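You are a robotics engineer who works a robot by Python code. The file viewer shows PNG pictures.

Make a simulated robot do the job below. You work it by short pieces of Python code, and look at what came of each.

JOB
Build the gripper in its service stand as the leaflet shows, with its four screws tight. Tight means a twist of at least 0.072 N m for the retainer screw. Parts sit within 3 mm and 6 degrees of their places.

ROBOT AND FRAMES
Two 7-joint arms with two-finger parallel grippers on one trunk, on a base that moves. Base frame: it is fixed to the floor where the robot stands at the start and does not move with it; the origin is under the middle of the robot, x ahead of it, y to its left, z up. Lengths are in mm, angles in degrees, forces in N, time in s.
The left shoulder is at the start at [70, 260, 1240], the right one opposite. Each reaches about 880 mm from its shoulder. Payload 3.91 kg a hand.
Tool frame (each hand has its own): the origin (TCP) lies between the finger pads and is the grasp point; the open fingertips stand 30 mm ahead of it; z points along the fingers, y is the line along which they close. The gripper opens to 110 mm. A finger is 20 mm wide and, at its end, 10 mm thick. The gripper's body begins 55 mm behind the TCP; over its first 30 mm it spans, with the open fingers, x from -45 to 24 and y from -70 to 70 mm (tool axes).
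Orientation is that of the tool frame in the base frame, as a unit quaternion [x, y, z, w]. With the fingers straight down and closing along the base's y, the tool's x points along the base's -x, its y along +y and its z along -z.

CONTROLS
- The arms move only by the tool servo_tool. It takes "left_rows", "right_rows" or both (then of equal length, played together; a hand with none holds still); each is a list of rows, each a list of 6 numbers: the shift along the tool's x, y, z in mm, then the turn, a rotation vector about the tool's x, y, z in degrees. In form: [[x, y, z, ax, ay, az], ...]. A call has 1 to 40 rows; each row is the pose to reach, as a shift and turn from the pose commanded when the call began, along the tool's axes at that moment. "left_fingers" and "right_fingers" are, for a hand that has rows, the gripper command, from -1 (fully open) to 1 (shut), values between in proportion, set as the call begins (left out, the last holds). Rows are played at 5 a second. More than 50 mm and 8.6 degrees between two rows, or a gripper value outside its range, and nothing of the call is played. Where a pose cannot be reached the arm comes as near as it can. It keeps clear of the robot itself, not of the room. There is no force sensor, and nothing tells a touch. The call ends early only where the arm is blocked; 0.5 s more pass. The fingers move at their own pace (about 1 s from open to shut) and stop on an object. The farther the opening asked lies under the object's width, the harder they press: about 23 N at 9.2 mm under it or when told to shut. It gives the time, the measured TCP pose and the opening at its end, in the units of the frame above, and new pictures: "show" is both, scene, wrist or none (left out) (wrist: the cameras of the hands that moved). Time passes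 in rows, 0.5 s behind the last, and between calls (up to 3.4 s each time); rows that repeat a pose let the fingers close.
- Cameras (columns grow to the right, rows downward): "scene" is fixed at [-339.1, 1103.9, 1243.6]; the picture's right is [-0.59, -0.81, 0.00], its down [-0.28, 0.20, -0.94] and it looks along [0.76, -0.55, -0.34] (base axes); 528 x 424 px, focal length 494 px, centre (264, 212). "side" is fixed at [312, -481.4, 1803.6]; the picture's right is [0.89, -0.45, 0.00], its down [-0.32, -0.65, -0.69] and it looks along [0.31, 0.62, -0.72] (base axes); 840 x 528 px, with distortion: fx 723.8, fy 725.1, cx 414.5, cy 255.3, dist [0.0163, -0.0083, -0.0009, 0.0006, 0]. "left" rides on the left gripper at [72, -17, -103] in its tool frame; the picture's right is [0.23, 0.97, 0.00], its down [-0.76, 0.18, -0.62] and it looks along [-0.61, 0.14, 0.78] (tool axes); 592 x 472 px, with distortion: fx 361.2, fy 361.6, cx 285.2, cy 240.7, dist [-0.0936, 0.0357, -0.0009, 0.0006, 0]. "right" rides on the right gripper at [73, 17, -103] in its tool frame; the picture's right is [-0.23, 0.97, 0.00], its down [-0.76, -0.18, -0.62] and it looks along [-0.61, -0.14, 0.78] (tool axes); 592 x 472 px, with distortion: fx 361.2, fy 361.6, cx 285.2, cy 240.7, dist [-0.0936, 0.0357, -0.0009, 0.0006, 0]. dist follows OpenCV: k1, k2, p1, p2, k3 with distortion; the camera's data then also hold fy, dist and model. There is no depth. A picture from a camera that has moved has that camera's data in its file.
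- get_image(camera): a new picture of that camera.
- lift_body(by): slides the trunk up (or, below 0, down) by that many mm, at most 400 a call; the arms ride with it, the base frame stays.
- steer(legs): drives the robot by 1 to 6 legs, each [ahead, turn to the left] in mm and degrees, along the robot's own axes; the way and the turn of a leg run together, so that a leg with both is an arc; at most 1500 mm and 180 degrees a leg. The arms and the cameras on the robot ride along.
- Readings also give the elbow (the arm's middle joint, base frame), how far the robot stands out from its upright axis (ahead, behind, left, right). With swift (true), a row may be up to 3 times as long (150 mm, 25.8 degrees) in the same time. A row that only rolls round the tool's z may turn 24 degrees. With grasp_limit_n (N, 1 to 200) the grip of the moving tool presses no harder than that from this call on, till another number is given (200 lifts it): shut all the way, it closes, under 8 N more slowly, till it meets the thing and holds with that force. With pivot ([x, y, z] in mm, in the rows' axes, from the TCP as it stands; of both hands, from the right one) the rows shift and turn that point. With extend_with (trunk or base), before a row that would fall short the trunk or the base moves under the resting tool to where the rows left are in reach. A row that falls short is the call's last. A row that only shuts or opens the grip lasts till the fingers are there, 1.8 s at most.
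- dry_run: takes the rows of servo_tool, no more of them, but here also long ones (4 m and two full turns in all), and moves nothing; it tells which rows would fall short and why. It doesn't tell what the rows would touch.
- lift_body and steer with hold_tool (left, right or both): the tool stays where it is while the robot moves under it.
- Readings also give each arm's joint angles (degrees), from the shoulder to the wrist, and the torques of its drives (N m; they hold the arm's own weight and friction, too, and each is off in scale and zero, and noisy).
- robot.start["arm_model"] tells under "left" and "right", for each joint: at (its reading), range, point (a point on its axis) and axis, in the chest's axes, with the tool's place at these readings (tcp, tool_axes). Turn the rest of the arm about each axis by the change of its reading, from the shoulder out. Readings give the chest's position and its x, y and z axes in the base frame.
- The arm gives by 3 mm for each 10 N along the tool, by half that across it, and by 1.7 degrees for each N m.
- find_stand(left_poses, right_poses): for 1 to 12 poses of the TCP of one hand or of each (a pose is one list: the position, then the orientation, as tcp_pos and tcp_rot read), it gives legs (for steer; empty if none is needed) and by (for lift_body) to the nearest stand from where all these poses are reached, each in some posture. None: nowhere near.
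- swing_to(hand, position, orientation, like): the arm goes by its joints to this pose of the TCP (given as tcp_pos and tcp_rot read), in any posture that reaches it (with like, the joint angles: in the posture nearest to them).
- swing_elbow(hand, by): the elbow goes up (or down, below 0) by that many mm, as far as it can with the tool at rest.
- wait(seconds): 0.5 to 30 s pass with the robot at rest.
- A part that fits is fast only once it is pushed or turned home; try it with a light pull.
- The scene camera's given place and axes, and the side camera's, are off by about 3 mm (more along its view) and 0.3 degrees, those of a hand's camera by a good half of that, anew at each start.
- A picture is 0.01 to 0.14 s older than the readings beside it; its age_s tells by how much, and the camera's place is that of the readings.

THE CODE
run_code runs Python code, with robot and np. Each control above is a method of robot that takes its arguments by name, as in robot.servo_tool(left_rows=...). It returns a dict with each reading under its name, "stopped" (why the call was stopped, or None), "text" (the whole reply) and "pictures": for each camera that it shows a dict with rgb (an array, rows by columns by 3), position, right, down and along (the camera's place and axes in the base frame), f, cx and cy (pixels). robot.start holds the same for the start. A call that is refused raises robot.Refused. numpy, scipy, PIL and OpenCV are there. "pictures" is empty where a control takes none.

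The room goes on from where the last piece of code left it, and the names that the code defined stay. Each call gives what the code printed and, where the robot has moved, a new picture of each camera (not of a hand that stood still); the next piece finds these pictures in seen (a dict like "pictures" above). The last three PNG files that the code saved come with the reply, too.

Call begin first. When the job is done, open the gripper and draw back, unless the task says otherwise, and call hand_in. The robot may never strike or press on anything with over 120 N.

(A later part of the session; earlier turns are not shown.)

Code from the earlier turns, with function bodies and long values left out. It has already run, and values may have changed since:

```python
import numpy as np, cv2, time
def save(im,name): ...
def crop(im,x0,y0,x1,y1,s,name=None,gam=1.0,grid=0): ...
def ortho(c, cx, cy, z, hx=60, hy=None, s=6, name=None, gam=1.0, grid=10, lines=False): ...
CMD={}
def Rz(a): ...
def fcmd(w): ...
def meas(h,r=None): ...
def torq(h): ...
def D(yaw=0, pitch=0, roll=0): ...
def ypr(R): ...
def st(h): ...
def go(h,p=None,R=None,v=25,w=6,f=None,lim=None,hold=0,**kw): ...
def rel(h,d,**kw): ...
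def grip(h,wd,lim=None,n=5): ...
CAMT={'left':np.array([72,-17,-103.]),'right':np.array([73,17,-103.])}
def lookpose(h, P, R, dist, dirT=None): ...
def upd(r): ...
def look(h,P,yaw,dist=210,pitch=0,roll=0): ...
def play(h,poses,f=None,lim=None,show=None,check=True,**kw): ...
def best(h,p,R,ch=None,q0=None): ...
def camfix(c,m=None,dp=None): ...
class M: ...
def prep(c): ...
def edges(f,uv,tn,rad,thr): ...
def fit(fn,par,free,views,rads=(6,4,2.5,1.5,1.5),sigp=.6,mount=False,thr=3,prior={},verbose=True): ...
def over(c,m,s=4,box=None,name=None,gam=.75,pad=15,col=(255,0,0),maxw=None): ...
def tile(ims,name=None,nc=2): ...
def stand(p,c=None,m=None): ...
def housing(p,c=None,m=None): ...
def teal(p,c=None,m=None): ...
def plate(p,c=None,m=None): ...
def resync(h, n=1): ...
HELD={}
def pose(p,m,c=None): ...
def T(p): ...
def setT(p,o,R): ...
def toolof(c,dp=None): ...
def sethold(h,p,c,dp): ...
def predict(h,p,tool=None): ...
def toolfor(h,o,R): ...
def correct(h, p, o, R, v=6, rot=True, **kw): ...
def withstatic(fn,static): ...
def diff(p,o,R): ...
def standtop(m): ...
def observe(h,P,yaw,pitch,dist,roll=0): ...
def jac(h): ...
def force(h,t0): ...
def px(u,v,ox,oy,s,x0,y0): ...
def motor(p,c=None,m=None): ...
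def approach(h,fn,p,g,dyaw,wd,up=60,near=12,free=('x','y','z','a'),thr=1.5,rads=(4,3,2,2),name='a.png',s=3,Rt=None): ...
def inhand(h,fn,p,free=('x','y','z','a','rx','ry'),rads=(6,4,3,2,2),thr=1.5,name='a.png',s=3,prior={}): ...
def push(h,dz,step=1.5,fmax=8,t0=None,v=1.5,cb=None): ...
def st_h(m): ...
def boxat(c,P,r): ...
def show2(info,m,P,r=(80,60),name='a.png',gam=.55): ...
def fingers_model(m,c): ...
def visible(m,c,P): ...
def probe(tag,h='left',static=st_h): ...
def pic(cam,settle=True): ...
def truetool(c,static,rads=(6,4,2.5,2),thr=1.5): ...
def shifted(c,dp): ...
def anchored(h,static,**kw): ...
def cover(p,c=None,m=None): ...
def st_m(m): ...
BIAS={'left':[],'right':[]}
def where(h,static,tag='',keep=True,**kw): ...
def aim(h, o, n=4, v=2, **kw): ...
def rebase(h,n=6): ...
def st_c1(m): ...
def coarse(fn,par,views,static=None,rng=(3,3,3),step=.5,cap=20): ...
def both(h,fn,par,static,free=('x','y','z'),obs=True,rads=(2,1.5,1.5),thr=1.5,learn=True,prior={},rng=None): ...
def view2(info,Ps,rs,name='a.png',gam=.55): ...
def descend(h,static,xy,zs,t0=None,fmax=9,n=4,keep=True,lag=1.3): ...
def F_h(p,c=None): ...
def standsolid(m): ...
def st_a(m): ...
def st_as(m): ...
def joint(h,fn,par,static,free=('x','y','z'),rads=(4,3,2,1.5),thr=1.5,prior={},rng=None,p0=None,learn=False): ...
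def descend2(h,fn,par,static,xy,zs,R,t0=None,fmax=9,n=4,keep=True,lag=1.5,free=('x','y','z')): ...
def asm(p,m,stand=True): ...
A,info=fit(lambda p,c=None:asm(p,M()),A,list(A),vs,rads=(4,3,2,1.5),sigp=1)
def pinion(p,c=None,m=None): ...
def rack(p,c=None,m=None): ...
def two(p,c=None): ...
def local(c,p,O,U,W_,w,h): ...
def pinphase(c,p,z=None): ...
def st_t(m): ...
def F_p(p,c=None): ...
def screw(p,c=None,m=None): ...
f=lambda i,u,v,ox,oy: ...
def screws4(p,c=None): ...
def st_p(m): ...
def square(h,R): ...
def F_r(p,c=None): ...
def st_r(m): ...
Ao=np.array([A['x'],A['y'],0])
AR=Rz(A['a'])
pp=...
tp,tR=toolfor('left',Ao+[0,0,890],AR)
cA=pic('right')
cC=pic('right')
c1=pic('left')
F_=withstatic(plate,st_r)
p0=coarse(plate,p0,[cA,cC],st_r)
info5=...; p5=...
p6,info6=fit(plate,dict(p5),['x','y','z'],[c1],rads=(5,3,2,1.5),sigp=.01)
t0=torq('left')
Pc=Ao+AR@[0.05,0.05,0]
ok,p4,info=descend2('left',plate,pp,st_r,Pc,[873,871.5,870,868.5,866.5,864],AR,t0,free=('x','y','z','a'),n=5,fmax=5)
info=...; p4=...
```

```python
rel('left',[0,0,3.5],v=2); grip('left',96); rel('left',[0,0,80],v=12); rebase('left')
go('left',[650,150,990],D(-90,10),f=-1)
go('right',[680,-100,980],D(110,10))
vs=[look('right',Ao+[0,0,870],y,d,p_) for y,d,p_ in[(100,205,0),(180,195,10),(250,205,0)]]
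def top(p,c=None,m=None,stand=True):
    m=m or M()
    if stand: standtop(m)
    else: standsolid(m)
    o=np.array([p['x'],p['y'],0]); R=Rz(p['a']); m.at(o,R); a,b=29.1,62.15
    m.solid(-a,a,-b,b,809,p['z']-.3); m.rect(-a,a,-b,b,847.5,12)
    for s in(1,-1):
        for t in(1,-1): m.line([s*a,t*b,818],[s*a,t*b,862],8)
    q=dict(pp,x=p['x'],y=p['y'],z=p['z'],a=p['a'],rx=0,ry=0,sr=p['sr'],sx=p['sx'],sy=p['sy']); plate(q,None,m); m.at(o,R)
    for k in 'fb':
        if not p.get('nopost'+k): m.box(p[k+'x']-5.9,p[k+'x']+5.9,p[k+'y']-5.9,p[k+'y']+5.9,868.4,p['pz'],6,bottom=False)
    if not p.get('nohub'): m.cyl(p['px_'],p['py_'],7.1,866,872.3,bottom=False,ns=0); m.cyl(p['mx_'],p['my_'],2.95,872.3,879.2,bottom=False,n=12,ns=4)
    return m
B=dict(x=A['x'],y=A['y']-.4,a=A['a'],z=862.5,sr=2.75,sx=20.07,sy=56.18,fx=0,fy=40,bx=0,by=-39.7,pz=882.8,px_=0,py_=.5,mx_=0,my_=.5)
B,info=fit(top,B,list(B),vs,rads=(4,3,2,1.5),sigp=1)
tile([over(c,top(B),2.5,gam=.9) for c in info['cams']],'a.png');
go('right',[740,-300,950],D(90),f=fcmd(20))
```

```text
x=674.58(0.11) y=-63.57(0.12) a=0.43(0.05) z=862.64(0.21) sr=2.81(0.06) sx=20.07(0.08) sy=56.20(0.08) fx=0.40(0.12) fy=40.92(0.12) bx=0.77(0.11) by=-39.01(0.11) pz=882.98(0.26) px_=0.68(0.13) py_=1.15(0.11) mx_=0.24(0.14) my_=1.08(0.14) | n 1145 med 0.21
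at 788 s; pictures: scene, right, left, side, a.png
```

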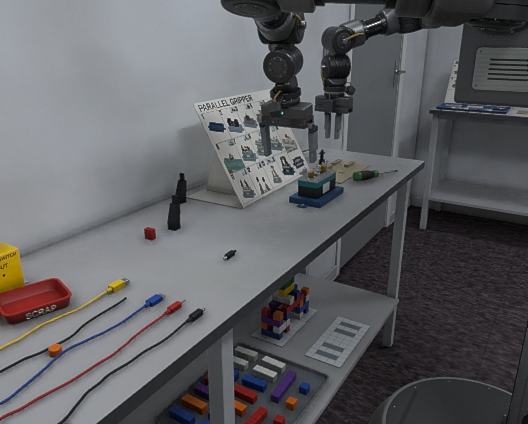

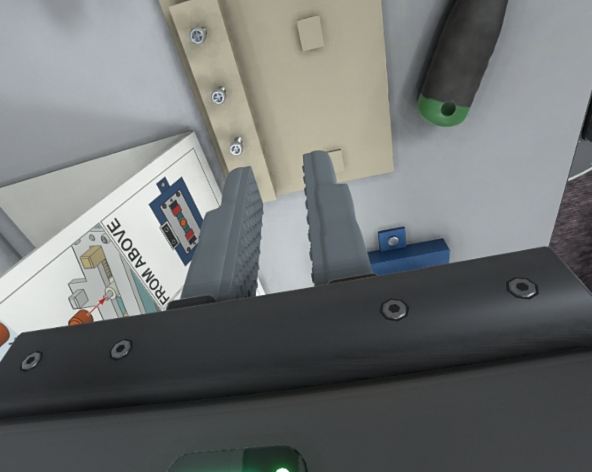

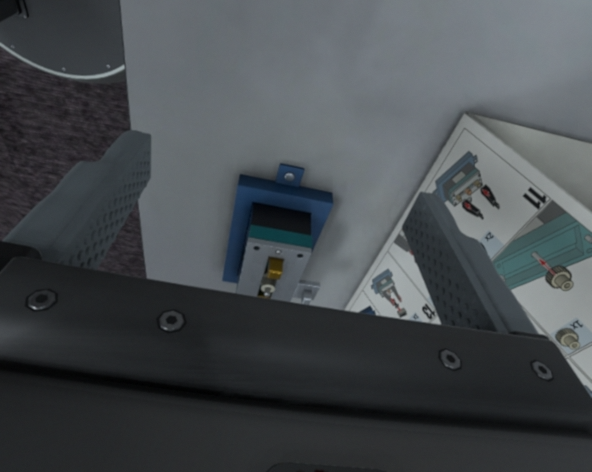

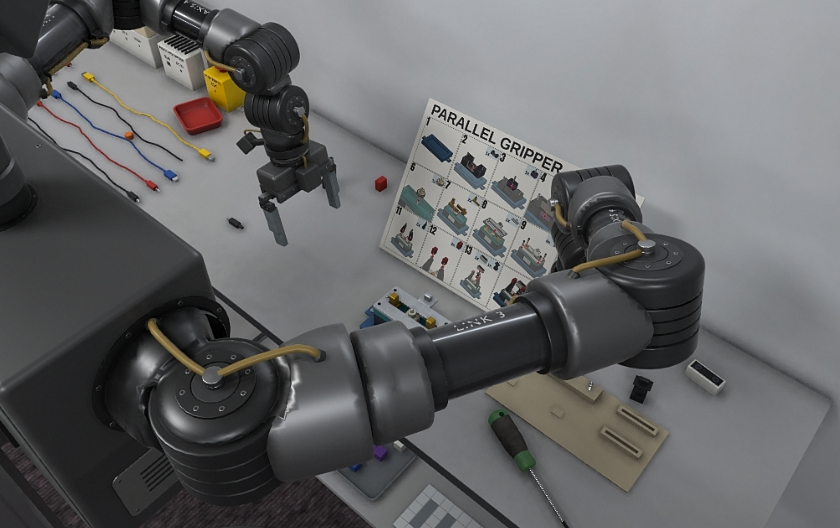

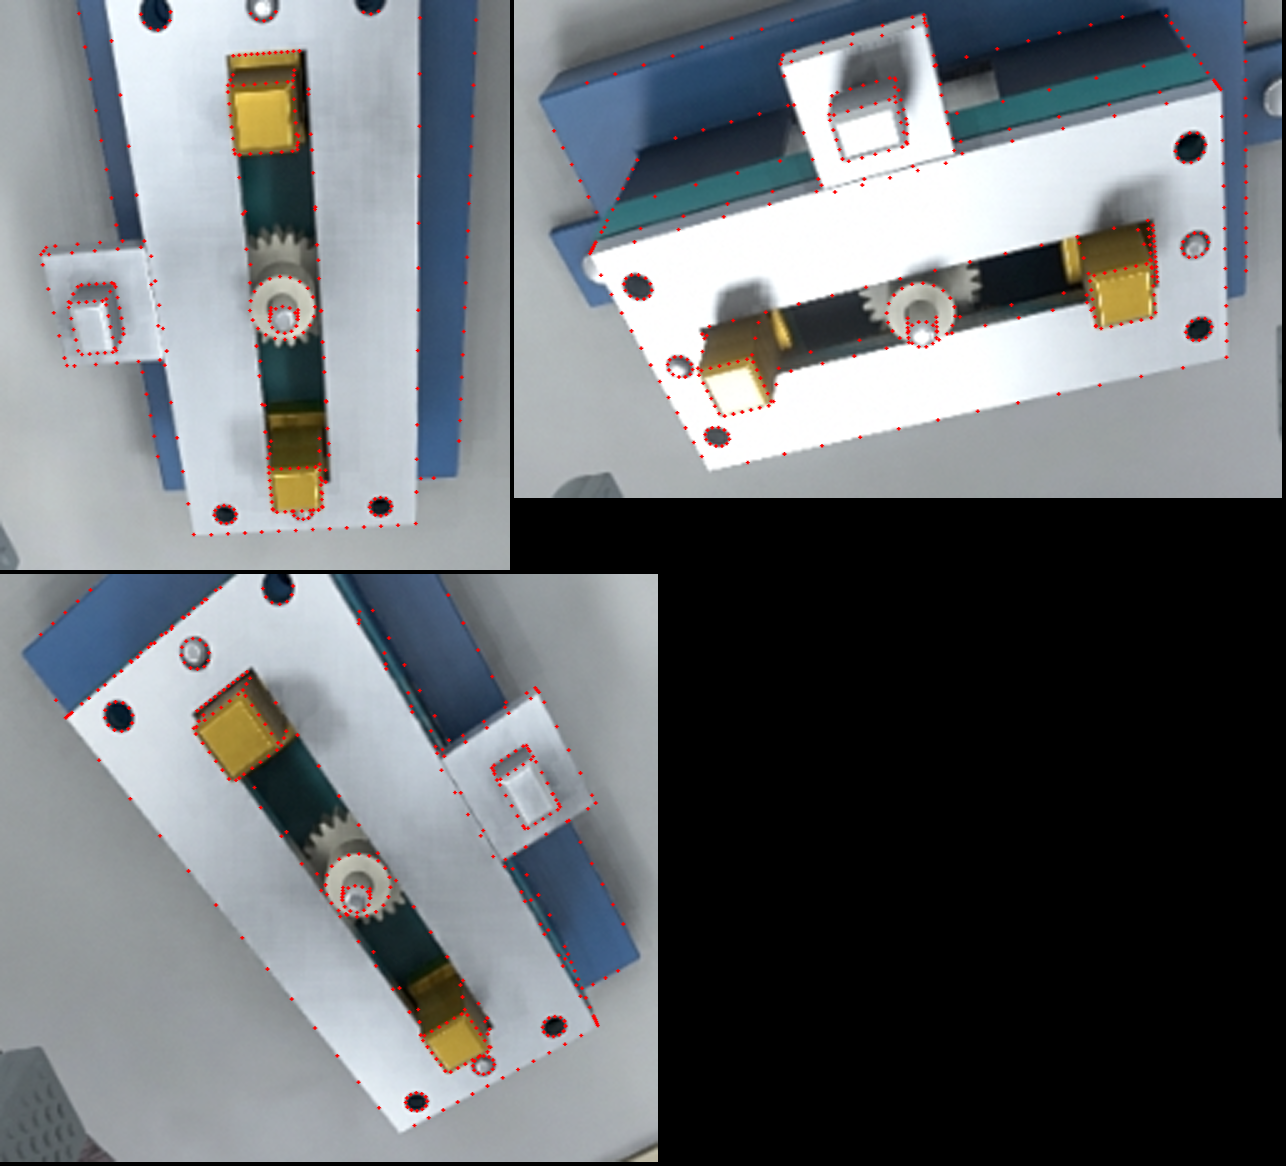

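```python
P=np.array([776.8,-351,828])
sv=[look('right',P,y,d,p_) for y,d,p_ in[(90,170,0),(60,175,25),(110,180,25)]]
tile([crop(c,*boxat(camfix(c),P-[0,0,2],28),9,grid=10) for c in sv],'a.png',3);
```

```text
at 795 s; pictures: scene, right, side, a.png
```

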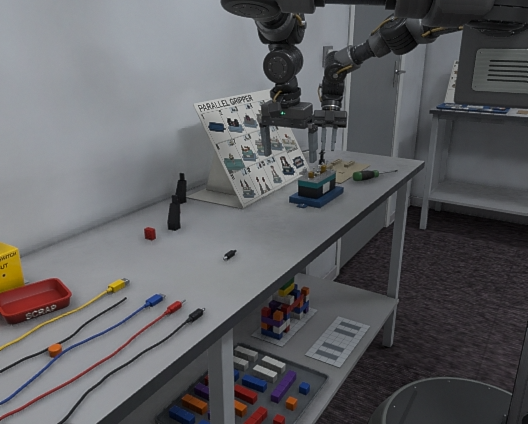

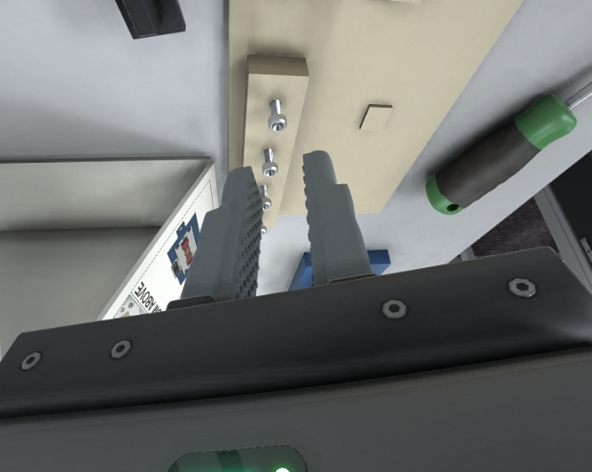

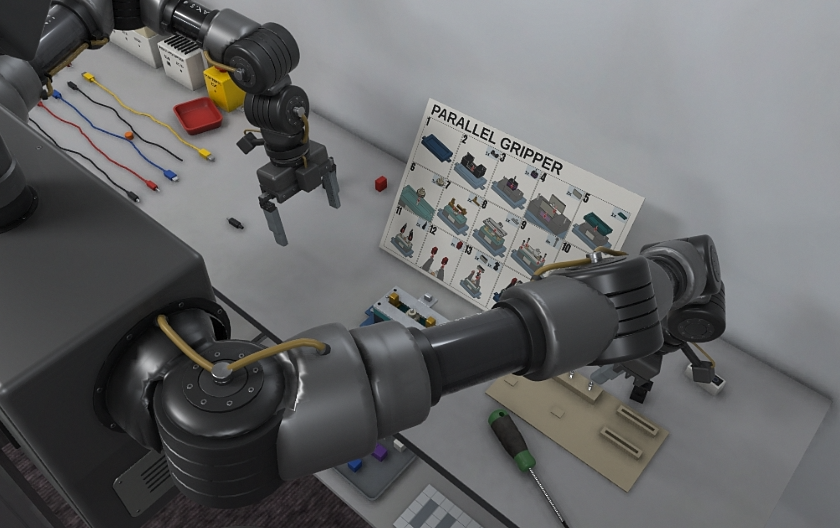

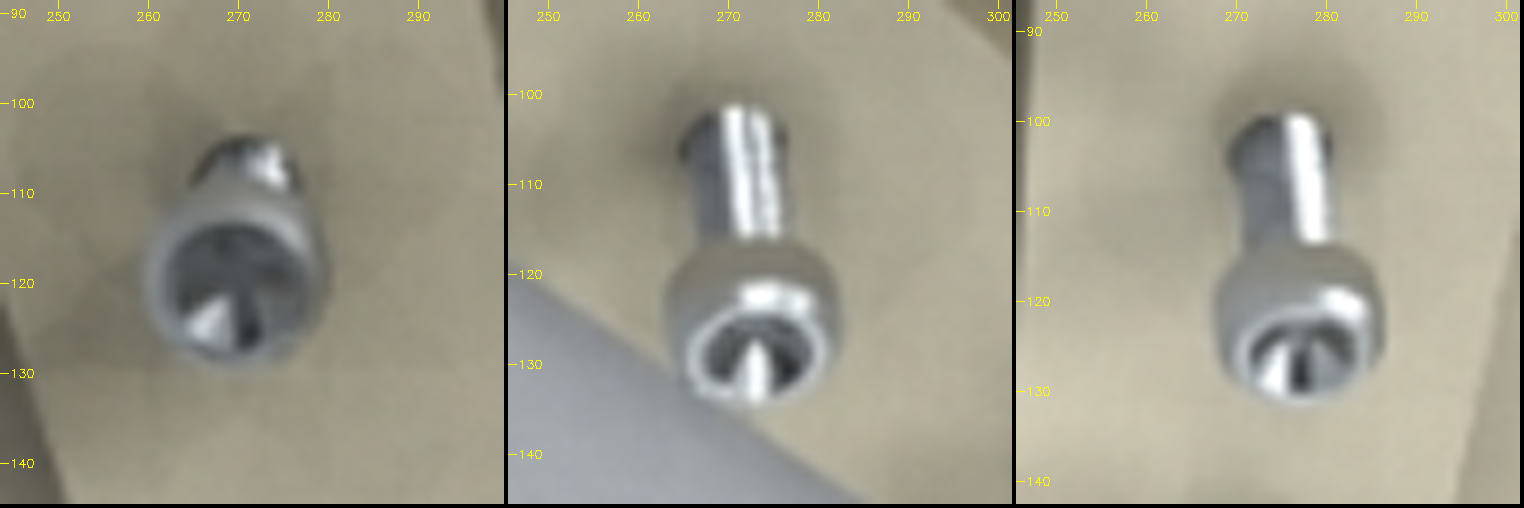

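```python
go('right',[770,-345,910],D(90))
def screw(p,c=None,m=None):
    m=pose(p,m or M()); # origin: top of head
    m.cyl(0,0,p['hr'],-p['hh'],-1.4,n=20,top=False,ns=4); m.circ(0,0,p['rr'],0,20); m.cyl(0,0,3.6,-1.4,-.2,top=False,bottom=False,ns=0)
    m.cyl(0,0,p['sr'],-p['len'],-p['hh'],top=False,bottom=bool(p.get('tip')),ns=10,n=12); return m
def holder(m): m.at([0,0,0]); m.box(763.3,789.3,-368.6,-227.9,802,816.3,14,bottom=False)
sc=dict(x=776.8,y=-351,z=831.5,a=0,hr=4.5,hh=4.5,rr=3.1,sr=2.4,len=15,ry=0,rx=0)
F_=withstatic(screw,holder)
sva=[shifted(c,truetool(c,holder)[1]) for c in sv]
sc=coarse(screw,sc,sva,rng=(2,2,2))
sc,info=fit(F_,sc,['x','y','z','hr','hh','rr','sr','rx','ry'],sva,rads=(2,1.5,1.2,1.2),prior={'hr':.3,'sr':.1,'rr':.3,'hh':.7,'rx':2,'ry':2})
tile([over(c,F_(sc),9,box=boxat(c,P-[0,0,2],28),gam=1) for c in info['cams']],'a.png',3);
```

```text
coarse [ 0.5 -0.5  0.5]
x=777.45(0.15) y=-351.54(0.25) z=831.67(0.34) hr=4.55(0.10) hh=4.02(0.30) rr=2.84(0.10) sr=2.36(0.08) rx=-0.38(1.34) ry=-1.10(0.82) | n 251 med 0.23
at 797 s; pictures: scene, right, side, a.png
```

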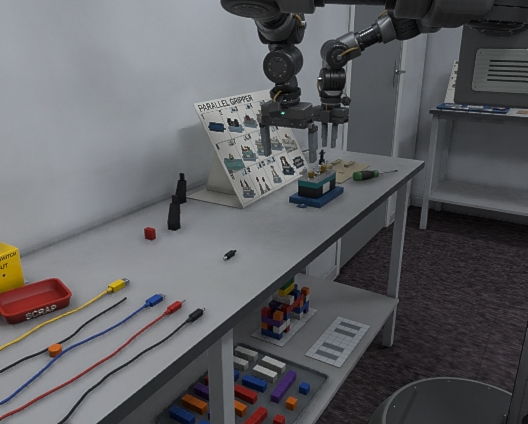

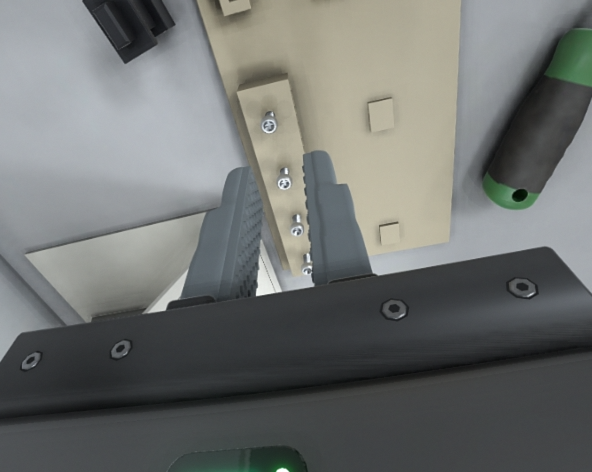

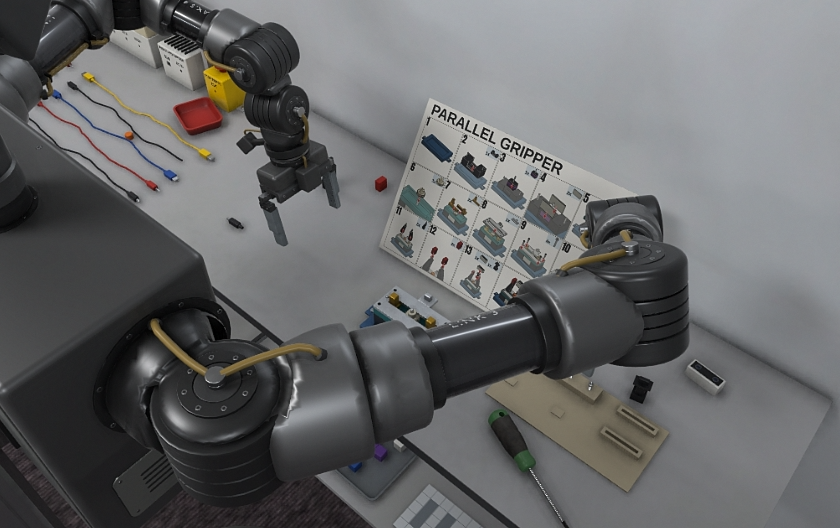

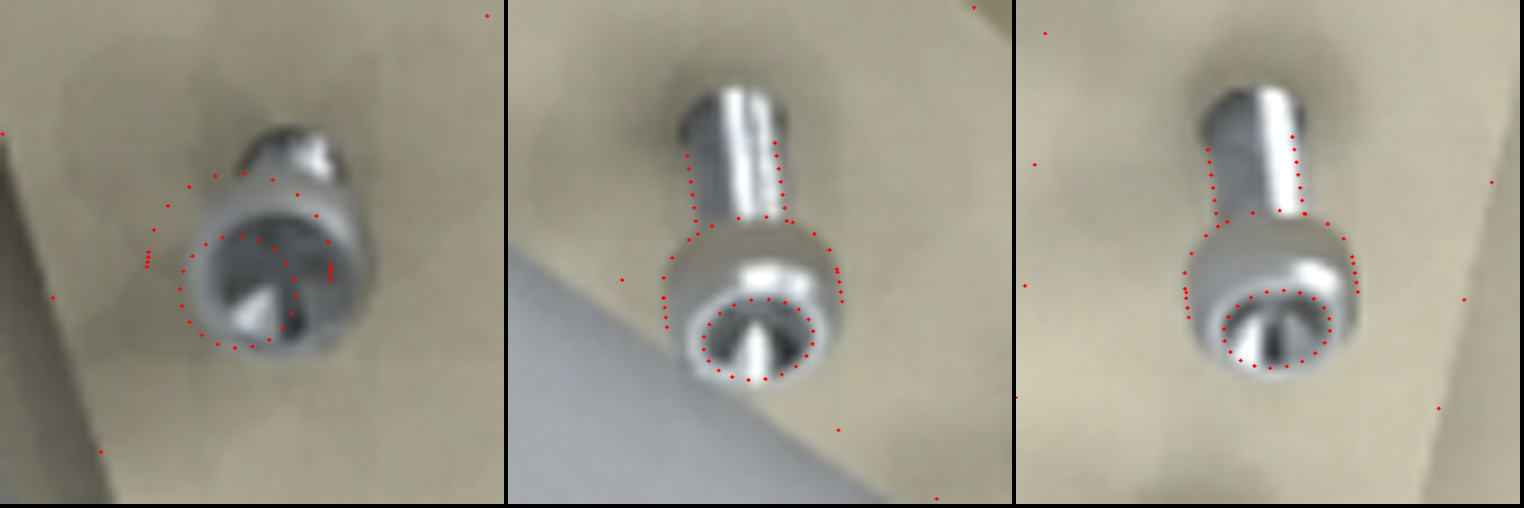

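```python
import inspect
s=open('lib4.py').read(); print(s[:s.find('def fingers_model')])
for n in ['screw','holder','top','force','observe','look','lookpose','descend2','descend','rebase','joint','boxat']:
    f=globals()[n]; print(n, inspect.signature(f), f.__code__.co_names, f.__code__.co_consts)
cs_=pic('side'); cr=pic('right'); cl=pic('left')
save(cs_['rgb'],'a.png'); tile([cl['rgb'],cr['rgb']],'b.png')
```

```text
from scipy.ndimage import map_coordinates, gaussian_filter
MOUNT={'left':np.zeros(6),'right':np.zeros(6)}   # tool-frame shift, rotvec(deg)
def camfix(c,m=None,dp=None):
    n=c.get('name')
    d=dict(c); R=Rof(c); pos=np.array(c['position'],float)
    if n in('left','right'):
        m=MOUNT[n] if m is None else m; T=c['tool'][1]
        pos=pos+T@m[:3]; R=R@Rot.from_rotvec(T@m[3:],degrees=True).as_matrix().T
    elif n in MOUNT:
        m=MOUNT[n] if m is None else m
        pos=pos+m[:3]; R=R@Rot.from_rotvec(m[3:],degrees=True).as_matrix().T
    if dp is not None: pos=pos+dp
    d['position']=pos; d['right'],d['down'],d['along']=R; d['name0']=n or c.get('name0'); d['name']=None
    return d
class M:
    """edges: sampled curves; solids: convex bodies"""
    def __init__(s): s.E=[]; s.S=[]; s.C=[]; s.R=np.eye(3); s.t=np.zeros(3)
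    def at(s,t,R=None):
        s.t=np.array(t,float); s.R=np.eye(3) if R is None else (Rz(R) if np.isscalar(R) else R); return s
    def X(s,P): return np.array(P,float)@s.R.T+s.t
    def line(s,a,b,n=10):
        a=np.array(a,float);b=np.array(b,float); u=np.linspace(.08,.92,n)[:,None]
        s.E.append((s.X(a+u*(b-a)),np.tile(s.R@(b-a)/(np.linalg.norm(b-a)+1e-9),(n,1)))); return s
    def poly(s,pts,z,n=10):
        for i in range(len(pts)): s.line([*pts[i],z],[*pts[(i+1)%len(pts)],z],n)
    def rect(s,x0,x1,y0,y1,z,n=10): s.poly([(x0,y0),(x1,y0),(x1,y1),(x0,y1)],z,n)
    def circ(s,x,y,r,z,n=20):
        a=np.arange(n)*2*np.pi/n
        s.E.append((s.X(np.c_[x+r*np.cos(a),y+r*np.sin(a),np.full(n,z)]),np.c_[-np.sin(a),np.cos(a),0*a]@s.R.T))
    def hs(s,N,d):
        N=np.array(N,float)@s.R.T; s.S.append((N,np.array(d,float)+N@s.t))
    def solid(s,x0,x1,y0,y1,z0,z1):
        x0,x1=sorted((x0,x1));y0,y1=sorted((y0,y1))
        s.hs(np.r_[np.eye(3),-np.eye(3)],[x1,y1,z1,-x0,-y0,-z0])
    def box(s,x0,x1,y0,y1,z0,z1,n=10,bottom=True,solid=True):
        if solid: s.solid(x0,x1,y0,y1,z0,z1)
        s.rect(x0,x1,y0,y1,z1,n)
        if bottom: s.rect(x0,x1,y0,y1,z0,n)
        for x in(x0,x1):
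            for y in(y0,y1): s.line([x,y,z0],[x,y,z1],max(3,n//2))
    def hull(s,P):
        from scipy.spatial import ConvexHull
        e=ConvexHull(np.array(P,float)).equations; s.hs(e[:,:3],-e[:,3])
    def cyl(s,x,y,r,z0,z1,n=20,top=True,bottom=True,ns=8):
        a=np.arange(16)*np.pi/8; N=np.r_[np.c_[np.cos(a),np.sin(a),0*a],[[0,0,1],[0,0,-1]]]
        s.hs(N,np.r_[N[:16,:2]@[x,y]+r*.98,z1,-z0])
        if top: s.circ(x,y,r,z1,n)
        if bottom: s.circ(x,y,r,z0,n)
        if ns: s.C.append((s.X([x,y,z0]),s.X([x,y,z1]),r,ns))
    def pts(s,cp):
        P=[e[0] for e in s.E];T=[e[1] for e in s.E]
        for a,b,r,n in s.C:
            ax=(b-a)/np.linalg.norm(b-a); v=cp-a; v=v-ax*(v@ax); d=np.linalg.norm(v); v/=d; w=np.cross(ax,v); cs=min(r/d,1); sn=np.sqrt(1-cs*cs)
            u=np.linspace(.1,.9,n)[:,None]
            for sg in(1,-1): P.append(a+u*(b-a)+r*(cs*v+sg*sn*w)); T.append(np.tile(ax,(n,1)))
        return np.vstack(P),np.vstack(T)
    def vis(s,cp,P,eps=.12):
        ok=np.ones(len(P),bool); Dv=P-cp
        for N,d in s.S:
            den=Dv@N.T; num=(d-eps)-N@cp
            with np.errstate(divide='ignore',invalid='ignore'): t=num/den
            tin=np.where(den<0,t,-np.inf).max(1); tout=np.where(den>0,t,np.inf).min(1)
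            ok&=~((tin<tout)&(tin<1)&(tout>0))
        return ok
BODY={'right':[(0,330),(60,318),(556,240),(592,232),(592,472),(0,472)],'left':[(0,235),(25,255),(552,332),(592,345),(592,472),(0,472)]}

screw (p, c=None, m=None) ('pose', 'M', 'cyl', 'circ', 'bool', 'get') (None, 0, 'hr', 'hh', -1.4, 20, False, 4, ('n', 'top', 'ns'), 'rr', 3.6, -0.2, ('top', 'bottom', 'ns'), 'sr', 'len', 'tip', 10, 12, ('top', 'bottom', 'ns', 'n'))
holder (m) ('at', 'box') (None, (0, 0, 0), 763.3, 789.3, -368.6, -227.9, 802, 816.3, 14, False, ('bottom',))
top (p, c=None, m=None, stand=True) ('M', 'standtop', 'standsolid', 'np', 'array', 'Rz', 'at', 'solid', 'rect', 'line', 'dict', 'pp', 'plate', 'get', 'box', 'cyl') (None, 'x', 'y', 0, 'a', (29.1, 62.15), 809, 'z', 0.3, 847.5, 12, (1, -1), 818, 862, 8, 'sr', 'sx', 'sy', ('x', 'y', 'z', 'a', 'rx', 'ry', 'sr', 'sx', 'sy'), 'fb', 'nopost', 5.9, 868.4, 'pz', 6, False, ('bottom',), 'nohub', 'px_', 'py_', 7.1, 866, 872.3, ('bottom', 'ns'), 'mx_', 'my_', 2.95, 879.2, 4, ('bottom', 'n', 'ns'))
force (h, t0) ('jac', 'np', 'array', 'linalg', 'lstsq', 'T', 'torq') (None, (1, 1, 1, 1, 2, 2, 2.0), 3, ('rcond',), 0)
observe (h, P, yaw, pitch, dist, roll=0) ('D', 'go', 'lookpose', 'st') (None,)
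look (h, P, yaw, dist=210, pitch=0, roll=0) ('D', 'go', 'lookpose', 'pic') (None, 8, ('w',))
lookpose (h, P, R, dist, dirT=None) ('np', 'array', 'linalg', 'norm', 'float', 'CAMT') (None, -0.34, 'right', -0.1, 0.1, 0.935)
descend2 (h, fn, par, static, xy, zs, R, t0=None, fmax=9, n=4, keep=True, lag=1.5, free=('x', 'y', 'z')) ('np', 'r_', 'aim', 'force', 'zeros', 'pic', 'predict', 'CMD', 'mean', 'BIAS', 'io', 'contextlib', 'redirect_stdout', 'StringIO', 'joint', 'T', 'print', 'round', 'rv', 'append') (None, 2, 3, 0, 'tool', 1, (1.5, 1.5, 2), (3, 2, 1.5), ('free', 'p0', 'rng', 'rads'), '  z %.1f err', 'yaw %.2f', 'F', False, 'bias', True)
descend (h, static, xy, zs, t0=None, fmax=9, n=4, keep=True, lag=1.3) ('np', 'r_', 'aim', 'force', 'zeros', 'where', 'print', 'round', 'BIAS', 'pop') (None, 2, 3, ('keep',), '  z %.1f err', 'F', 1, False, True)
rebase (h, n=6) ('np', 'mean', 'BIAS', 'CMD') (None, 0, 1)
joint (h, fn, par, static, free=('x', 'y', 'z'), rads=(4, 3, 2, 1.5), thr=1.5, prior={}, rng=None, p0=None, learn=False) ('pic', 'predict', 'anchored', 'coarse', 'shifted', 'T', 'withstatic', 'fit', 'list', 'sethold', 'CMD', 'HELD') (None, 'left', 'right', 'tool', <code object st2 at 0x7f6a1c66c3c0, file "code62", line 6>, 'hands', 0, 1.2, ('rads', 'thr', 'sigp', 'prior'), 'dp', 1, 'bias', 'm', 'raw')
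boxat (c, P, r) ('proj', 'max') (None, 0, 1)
at 798 s; pictures: scene, side, a.png, b.png
```

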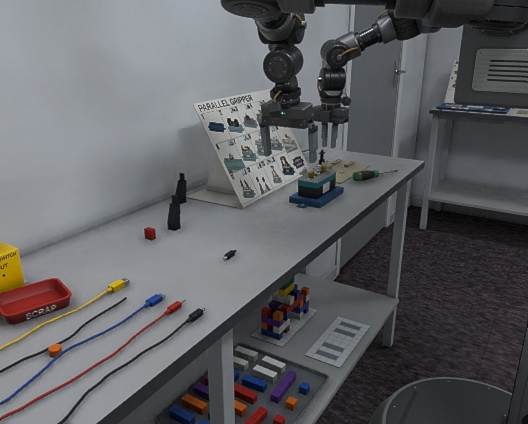

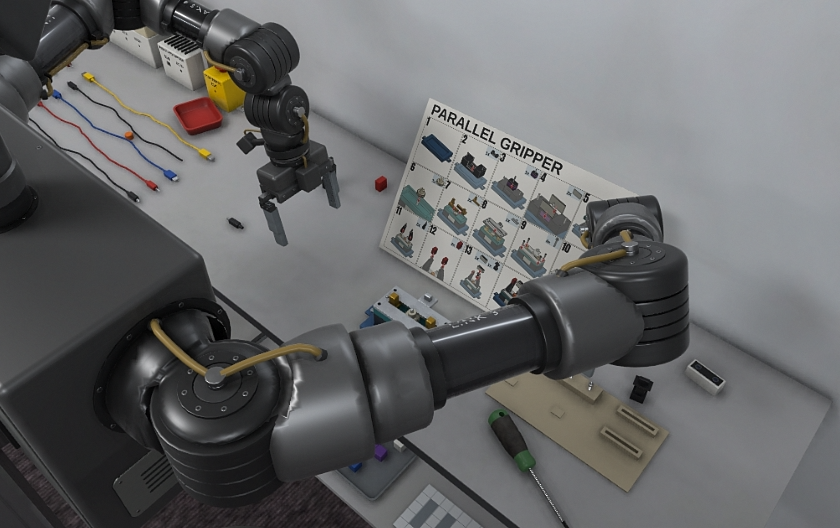

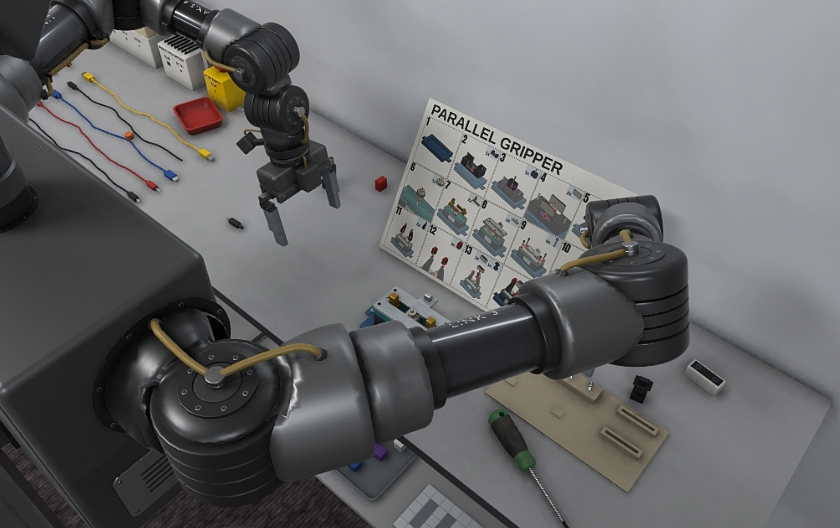

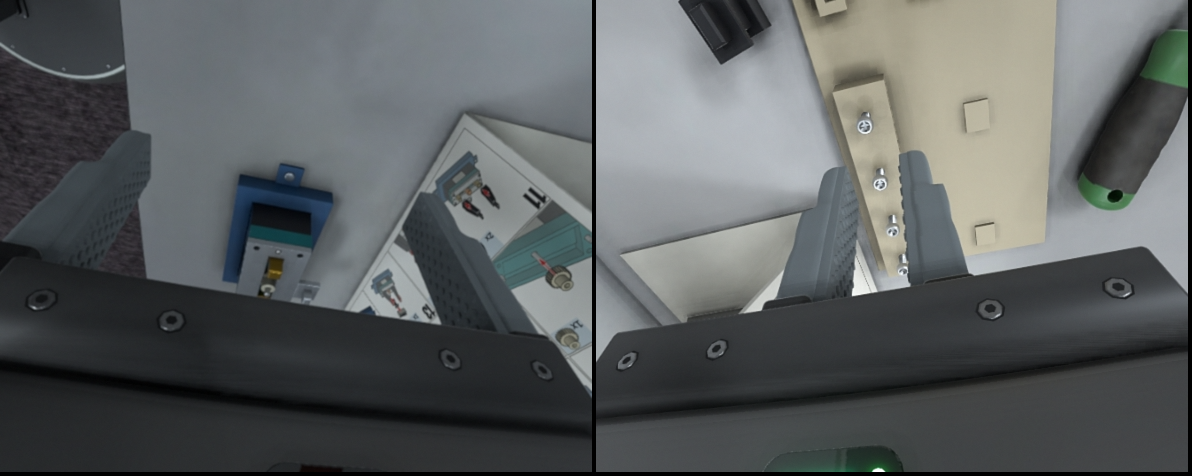

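```python
def hole(sx,sy,z=868.4,B_=None):
    b=B_ or B
    return np.array([b['x'],b['y'],0])+Rz(b['a'])@np.array([sx*b['sx'],sy*b['sy'],z])
for yaw,pit in [(90,-20),(90,20)]:
    R=D(yaw,pit); p,_=lookpose('right',hole(-1,-1),R,175) if isinstance(lookpose('right',hole(-1,-1),R,175),tuple) else (lookpose('right',hole(-1,-1),R,175),None)
    print(yaw,pit,p.round(1),'cam',(p+R@CAMT['right']).round(1),'tips',(p+R@[0,0,30]).round(1))
print(hole(-1,-1))
```

```text
90 -20 [654.3 -86.7 920.5] cam [ 637.4 -119.9 1042.5] tips [654.3 -97.  892.3]
90 20 [ 654.3 -127.9  929.6] cam [ 637.4 -231.8 1001.8] tips [ 654.3 -117.7  901.5]
[ 654.93667988 -119.92518293  868.4       ]
at 798 s; pictures: none, as the robot has not moved
```

```python
def lookdown(h,P,yaw,dist=175,pitch=-20):
    R=D(yaw,pitch); p=np.array(P,float)+[0,0,dist]-R@CAMT[h]
    go(h,p,R,w=8); return pic(h)
rel('right',[0,0,30])
ims=[];HV=[]
for sx,sy in[(-1,-1),(1,-1)]:
    c=lookdown('right',hole(sx,sy),90,178); st('right'); HV.append(c)
    c2=anchored('right',lambda m:top(B,None,m)); 
    ims.append(ortho(camfix(c2),*hole(sx,sy),hx=14,s=14,gam=.5,grid=5))
tile(ims,'a.png')
```

```text
right p [670.3 -85.3 925.6] ypr [ 89.9 -19.6   0. ] w 20.0 | err [-1.5  1.5  1.3] [ 0.4  0.  -0.1] q [  88.   -4. -116.   77.  -84.    1.   82.] stop None
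right p [712.  -85.3 925.9] ypr [ 89.9 -19.6   0. ] w 20.0 | err [0.1 1.2 1.6] [ 0.4  0.  -0.1] q [  91.   -9. -126.   67.  -76.   10.   76.] stop None
at 805 s; pictures: scene, right, side, a.png
```

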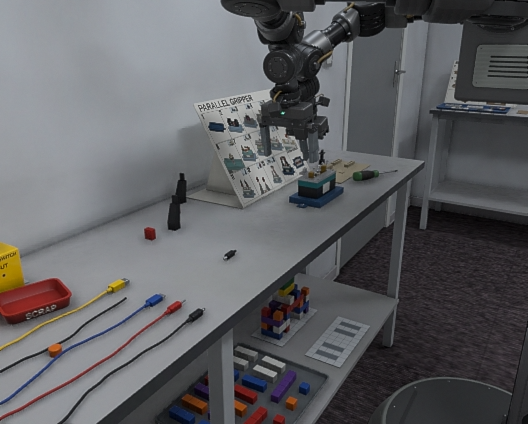

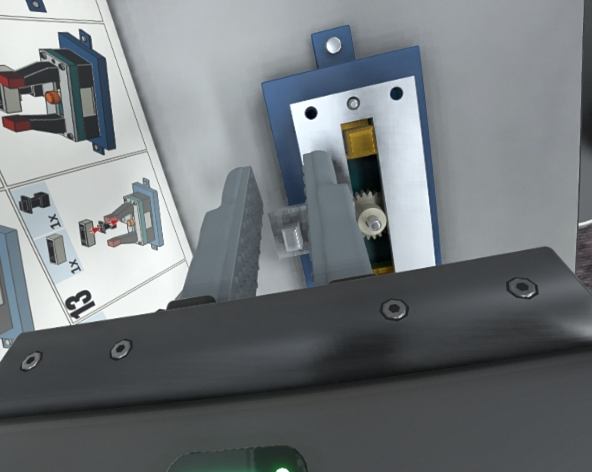

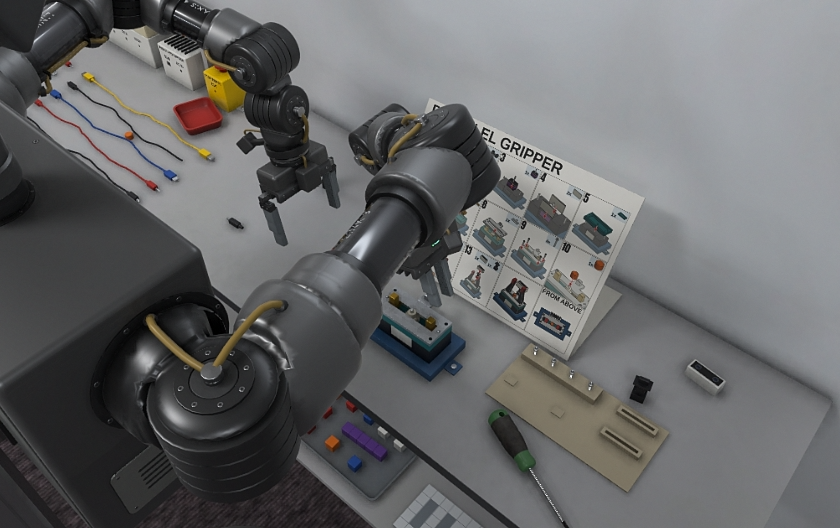

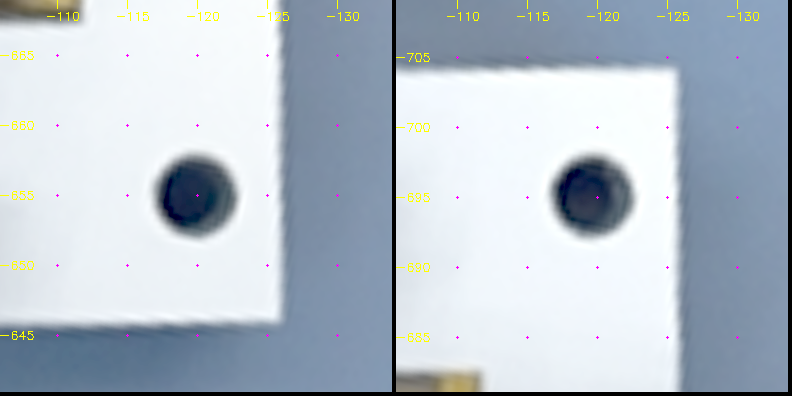

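```python
STAT=lambda m: top(B,None,m)
ye=B['y']-62.15
xc=hole(0,-1)[0]
go('right',[xc,ye-16,935],D(90.4),f=fcmd(26),w=8)
go('right',[xc,ye-15,866],v=15); st('right')
c=anchored('right',STAT); print(c['tool'][0], c['tool'][0]-CMD['right'][0], ypr(c['tool'][1]))
m=M();STAT(m)
over(c,m,3,box=[150,60,450,300],name='a.png',gam=.55)
```

```text
right p [ 675.  -140.3  868.2] ypr [90.6  0.3 -0.2] w 26.1 | err [-0.   0.4  2.2] [ 0.3 -0.2  0.2] q [  83.   15. -119.   88.  -58.   -5.   73.] stop None
[ 674.38814087 -138.830321    867.16506169] [-0.61365142  1.89449824  1.16506169] [90.65984448  0.26348142 -0.25292607]
at 809 s; pictures: scene, right, side, a.png
```

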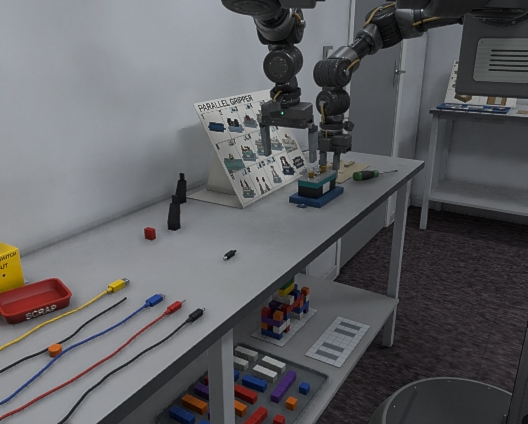

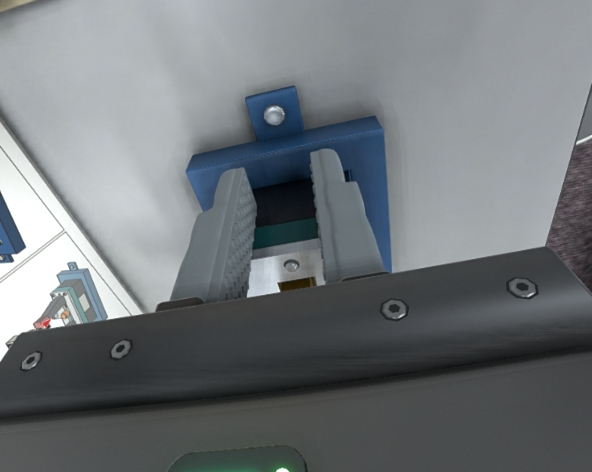

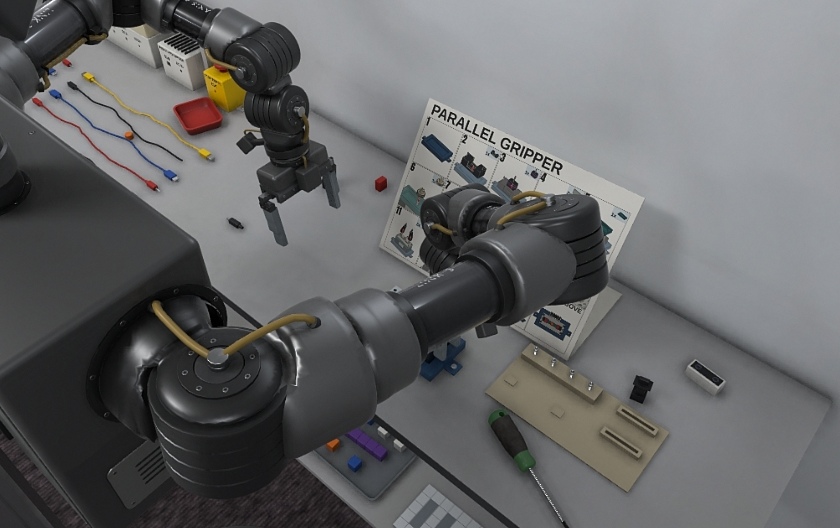

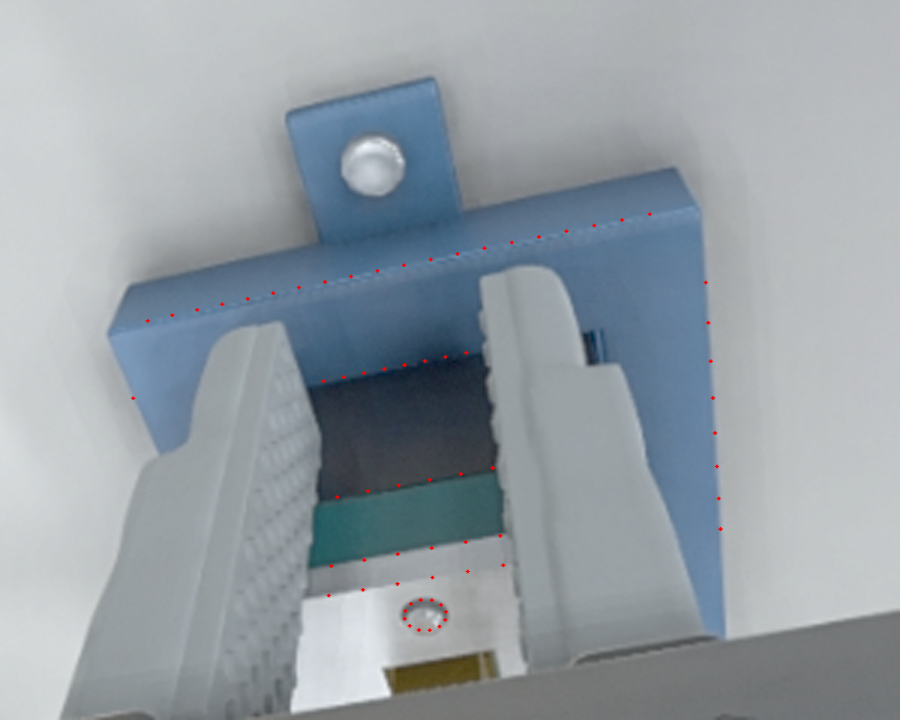

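```python
h='right'
rel(h,[0,1,0],v=1); 
def avgt(h,n=3):
    ts=[]
    for i in range(n): upd(robot.wait(seconds=.5)); ts.append(torq(h))
    return np.mean(ts,0)
t0=avgt(h)
for k in range(9):
    rel(h,[0,.7,0],v=1); F=force(h,t0); c=pic(h); F2=force(h,t0)
    t,dp=truetool(c,standtop)
    print(k,CMD[h][0].round(1),meas(h)[0].round(1),t.round(1),F.round(1),F2.round(1))
    if (F[1]+F2[1])/2<-3.5: break
crop(c,200,140,380,300,5,name='a.png',gam=.5);
```

```text
0 [ 675. -139.  866.] [ 674.3 -138.7  866.9] [ 674.9 -137.6  867.4] [-0.2 -0.4  0.6] [-0.2 -0.7  0.4]
1 [ 675.  -138.3  866. ] [ 674.1 -136.5  867.4] [ 675.6 -136.3  867.1] [ 0.1 -0.7  0.5] [ 0.1 -0.3 -0.4]
2 [ 675.  -137.6  866. ] [ 674.1 -136.5  867.4] [ 675.6 -136.2  867.1] [ 0.2 -0.5  1.1] [-0.6  0.   1.7]
3 [ 675.  -136.9  866. ] [ 675.2 -136.1  867.1] [ 675.1 -135.4  866.9] [-0.4 -0.6  1.5] [ 0.1 -0.4  0.5]
4 [ 675.  -136.2  866. ] [ 675.5 -135.8  866.2] [ 676.1 -135.4  866.7] [-0.3 -1.7 -0.1] [-1.2 -1.2  0.9]
5 [ 675.  -135.5  866. ] [ 675.5 -135.8  866.2] [ 676.1 -135.4  866.7] [-1.1 -1.4 -0.2] [-0.1 -2.2 -0.3]
6 [ 675.  -134.8  866. ] [ 675.3 -135.6  866.4] [ 675.9 -135.1  867. ] [-1.8 -5.5  3.6] [-0.7 -4.   1.6]
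at 817 s; pictures: scene, right, side, a.png
```

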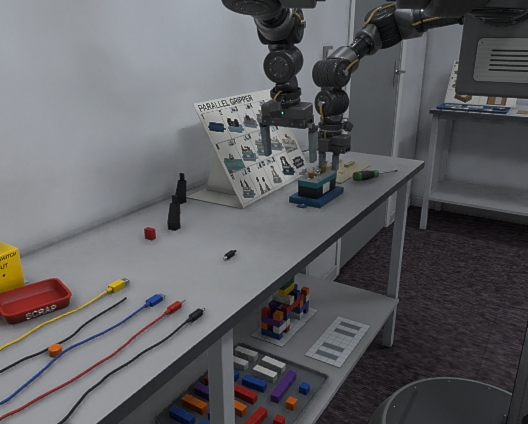

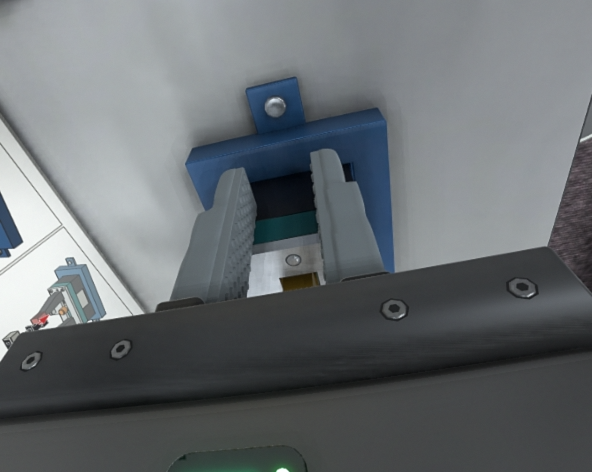

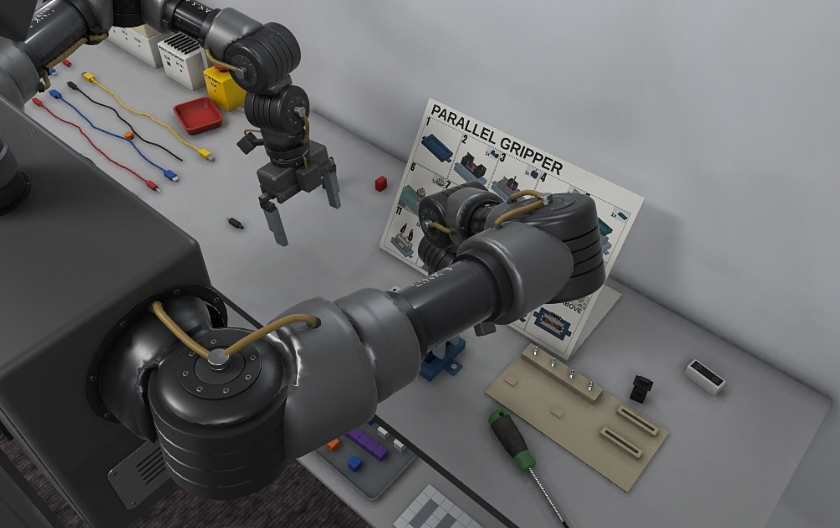

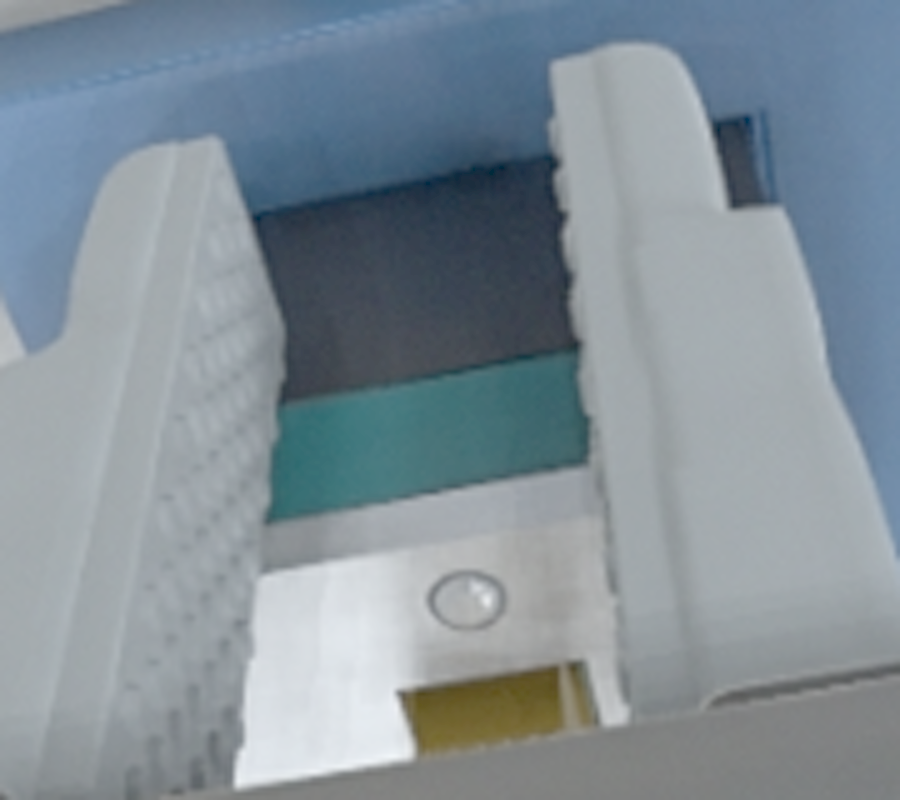

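```python
rel(h,[0,-5,0],v=2); rel(h,[0,0,65],v=15)
ims=[];HV=[]
for sx,sy in[(-1,-1),(1,-1),(1,1),(-1,1)]:
    c=lookdown('right',hole(sx,sy),90,178); HV.append(c)
B,info=fit(top,B,['x','y','a'],HV,rads=(4,3,2,1.5),sigp=.8,thr=1.5); print(info['dp'].round(2))
for (sx,sy),c in zip([(-1,-1),(1,-1),(1,1),(-1,1)],info['cams']):
    print((c['position']-hole(sx,sy)).round(1))
    ims.append(ortho(c,*hole(sx,sy),hx=12,s=16,gam=.4,grid=5))
tile(ims,'a.png')
```

```text
DRY right hand would fall short: row 6, 7 (row 6: joint 2, 5 at its end (1 is at the shoulder); short by 17.0 mm and 0.0 degrees; no clear posture reaches the last pose from here; it does with the base 100.0 mm ahead and 0.0 to the left and the trunk moved by -150.0; it does with the tool turned by [14.0, 6.0, 0.0] degrees about the base axes; with extend_with the robot looks for a place from which the rows are in reach)
Traceback (most recent call last):
  File "code102", line 4, in <module>
    c=lookdown('right',hole(sx,sy),90,178); HV.append(c)
  File "code99", line 3, in lookdown
    go(h,p,R,w=8); return pic(h)
    ~~^^^^^^^^^^^
RuntimeError: dry
at 823 s; pictures: scene, right, side
```

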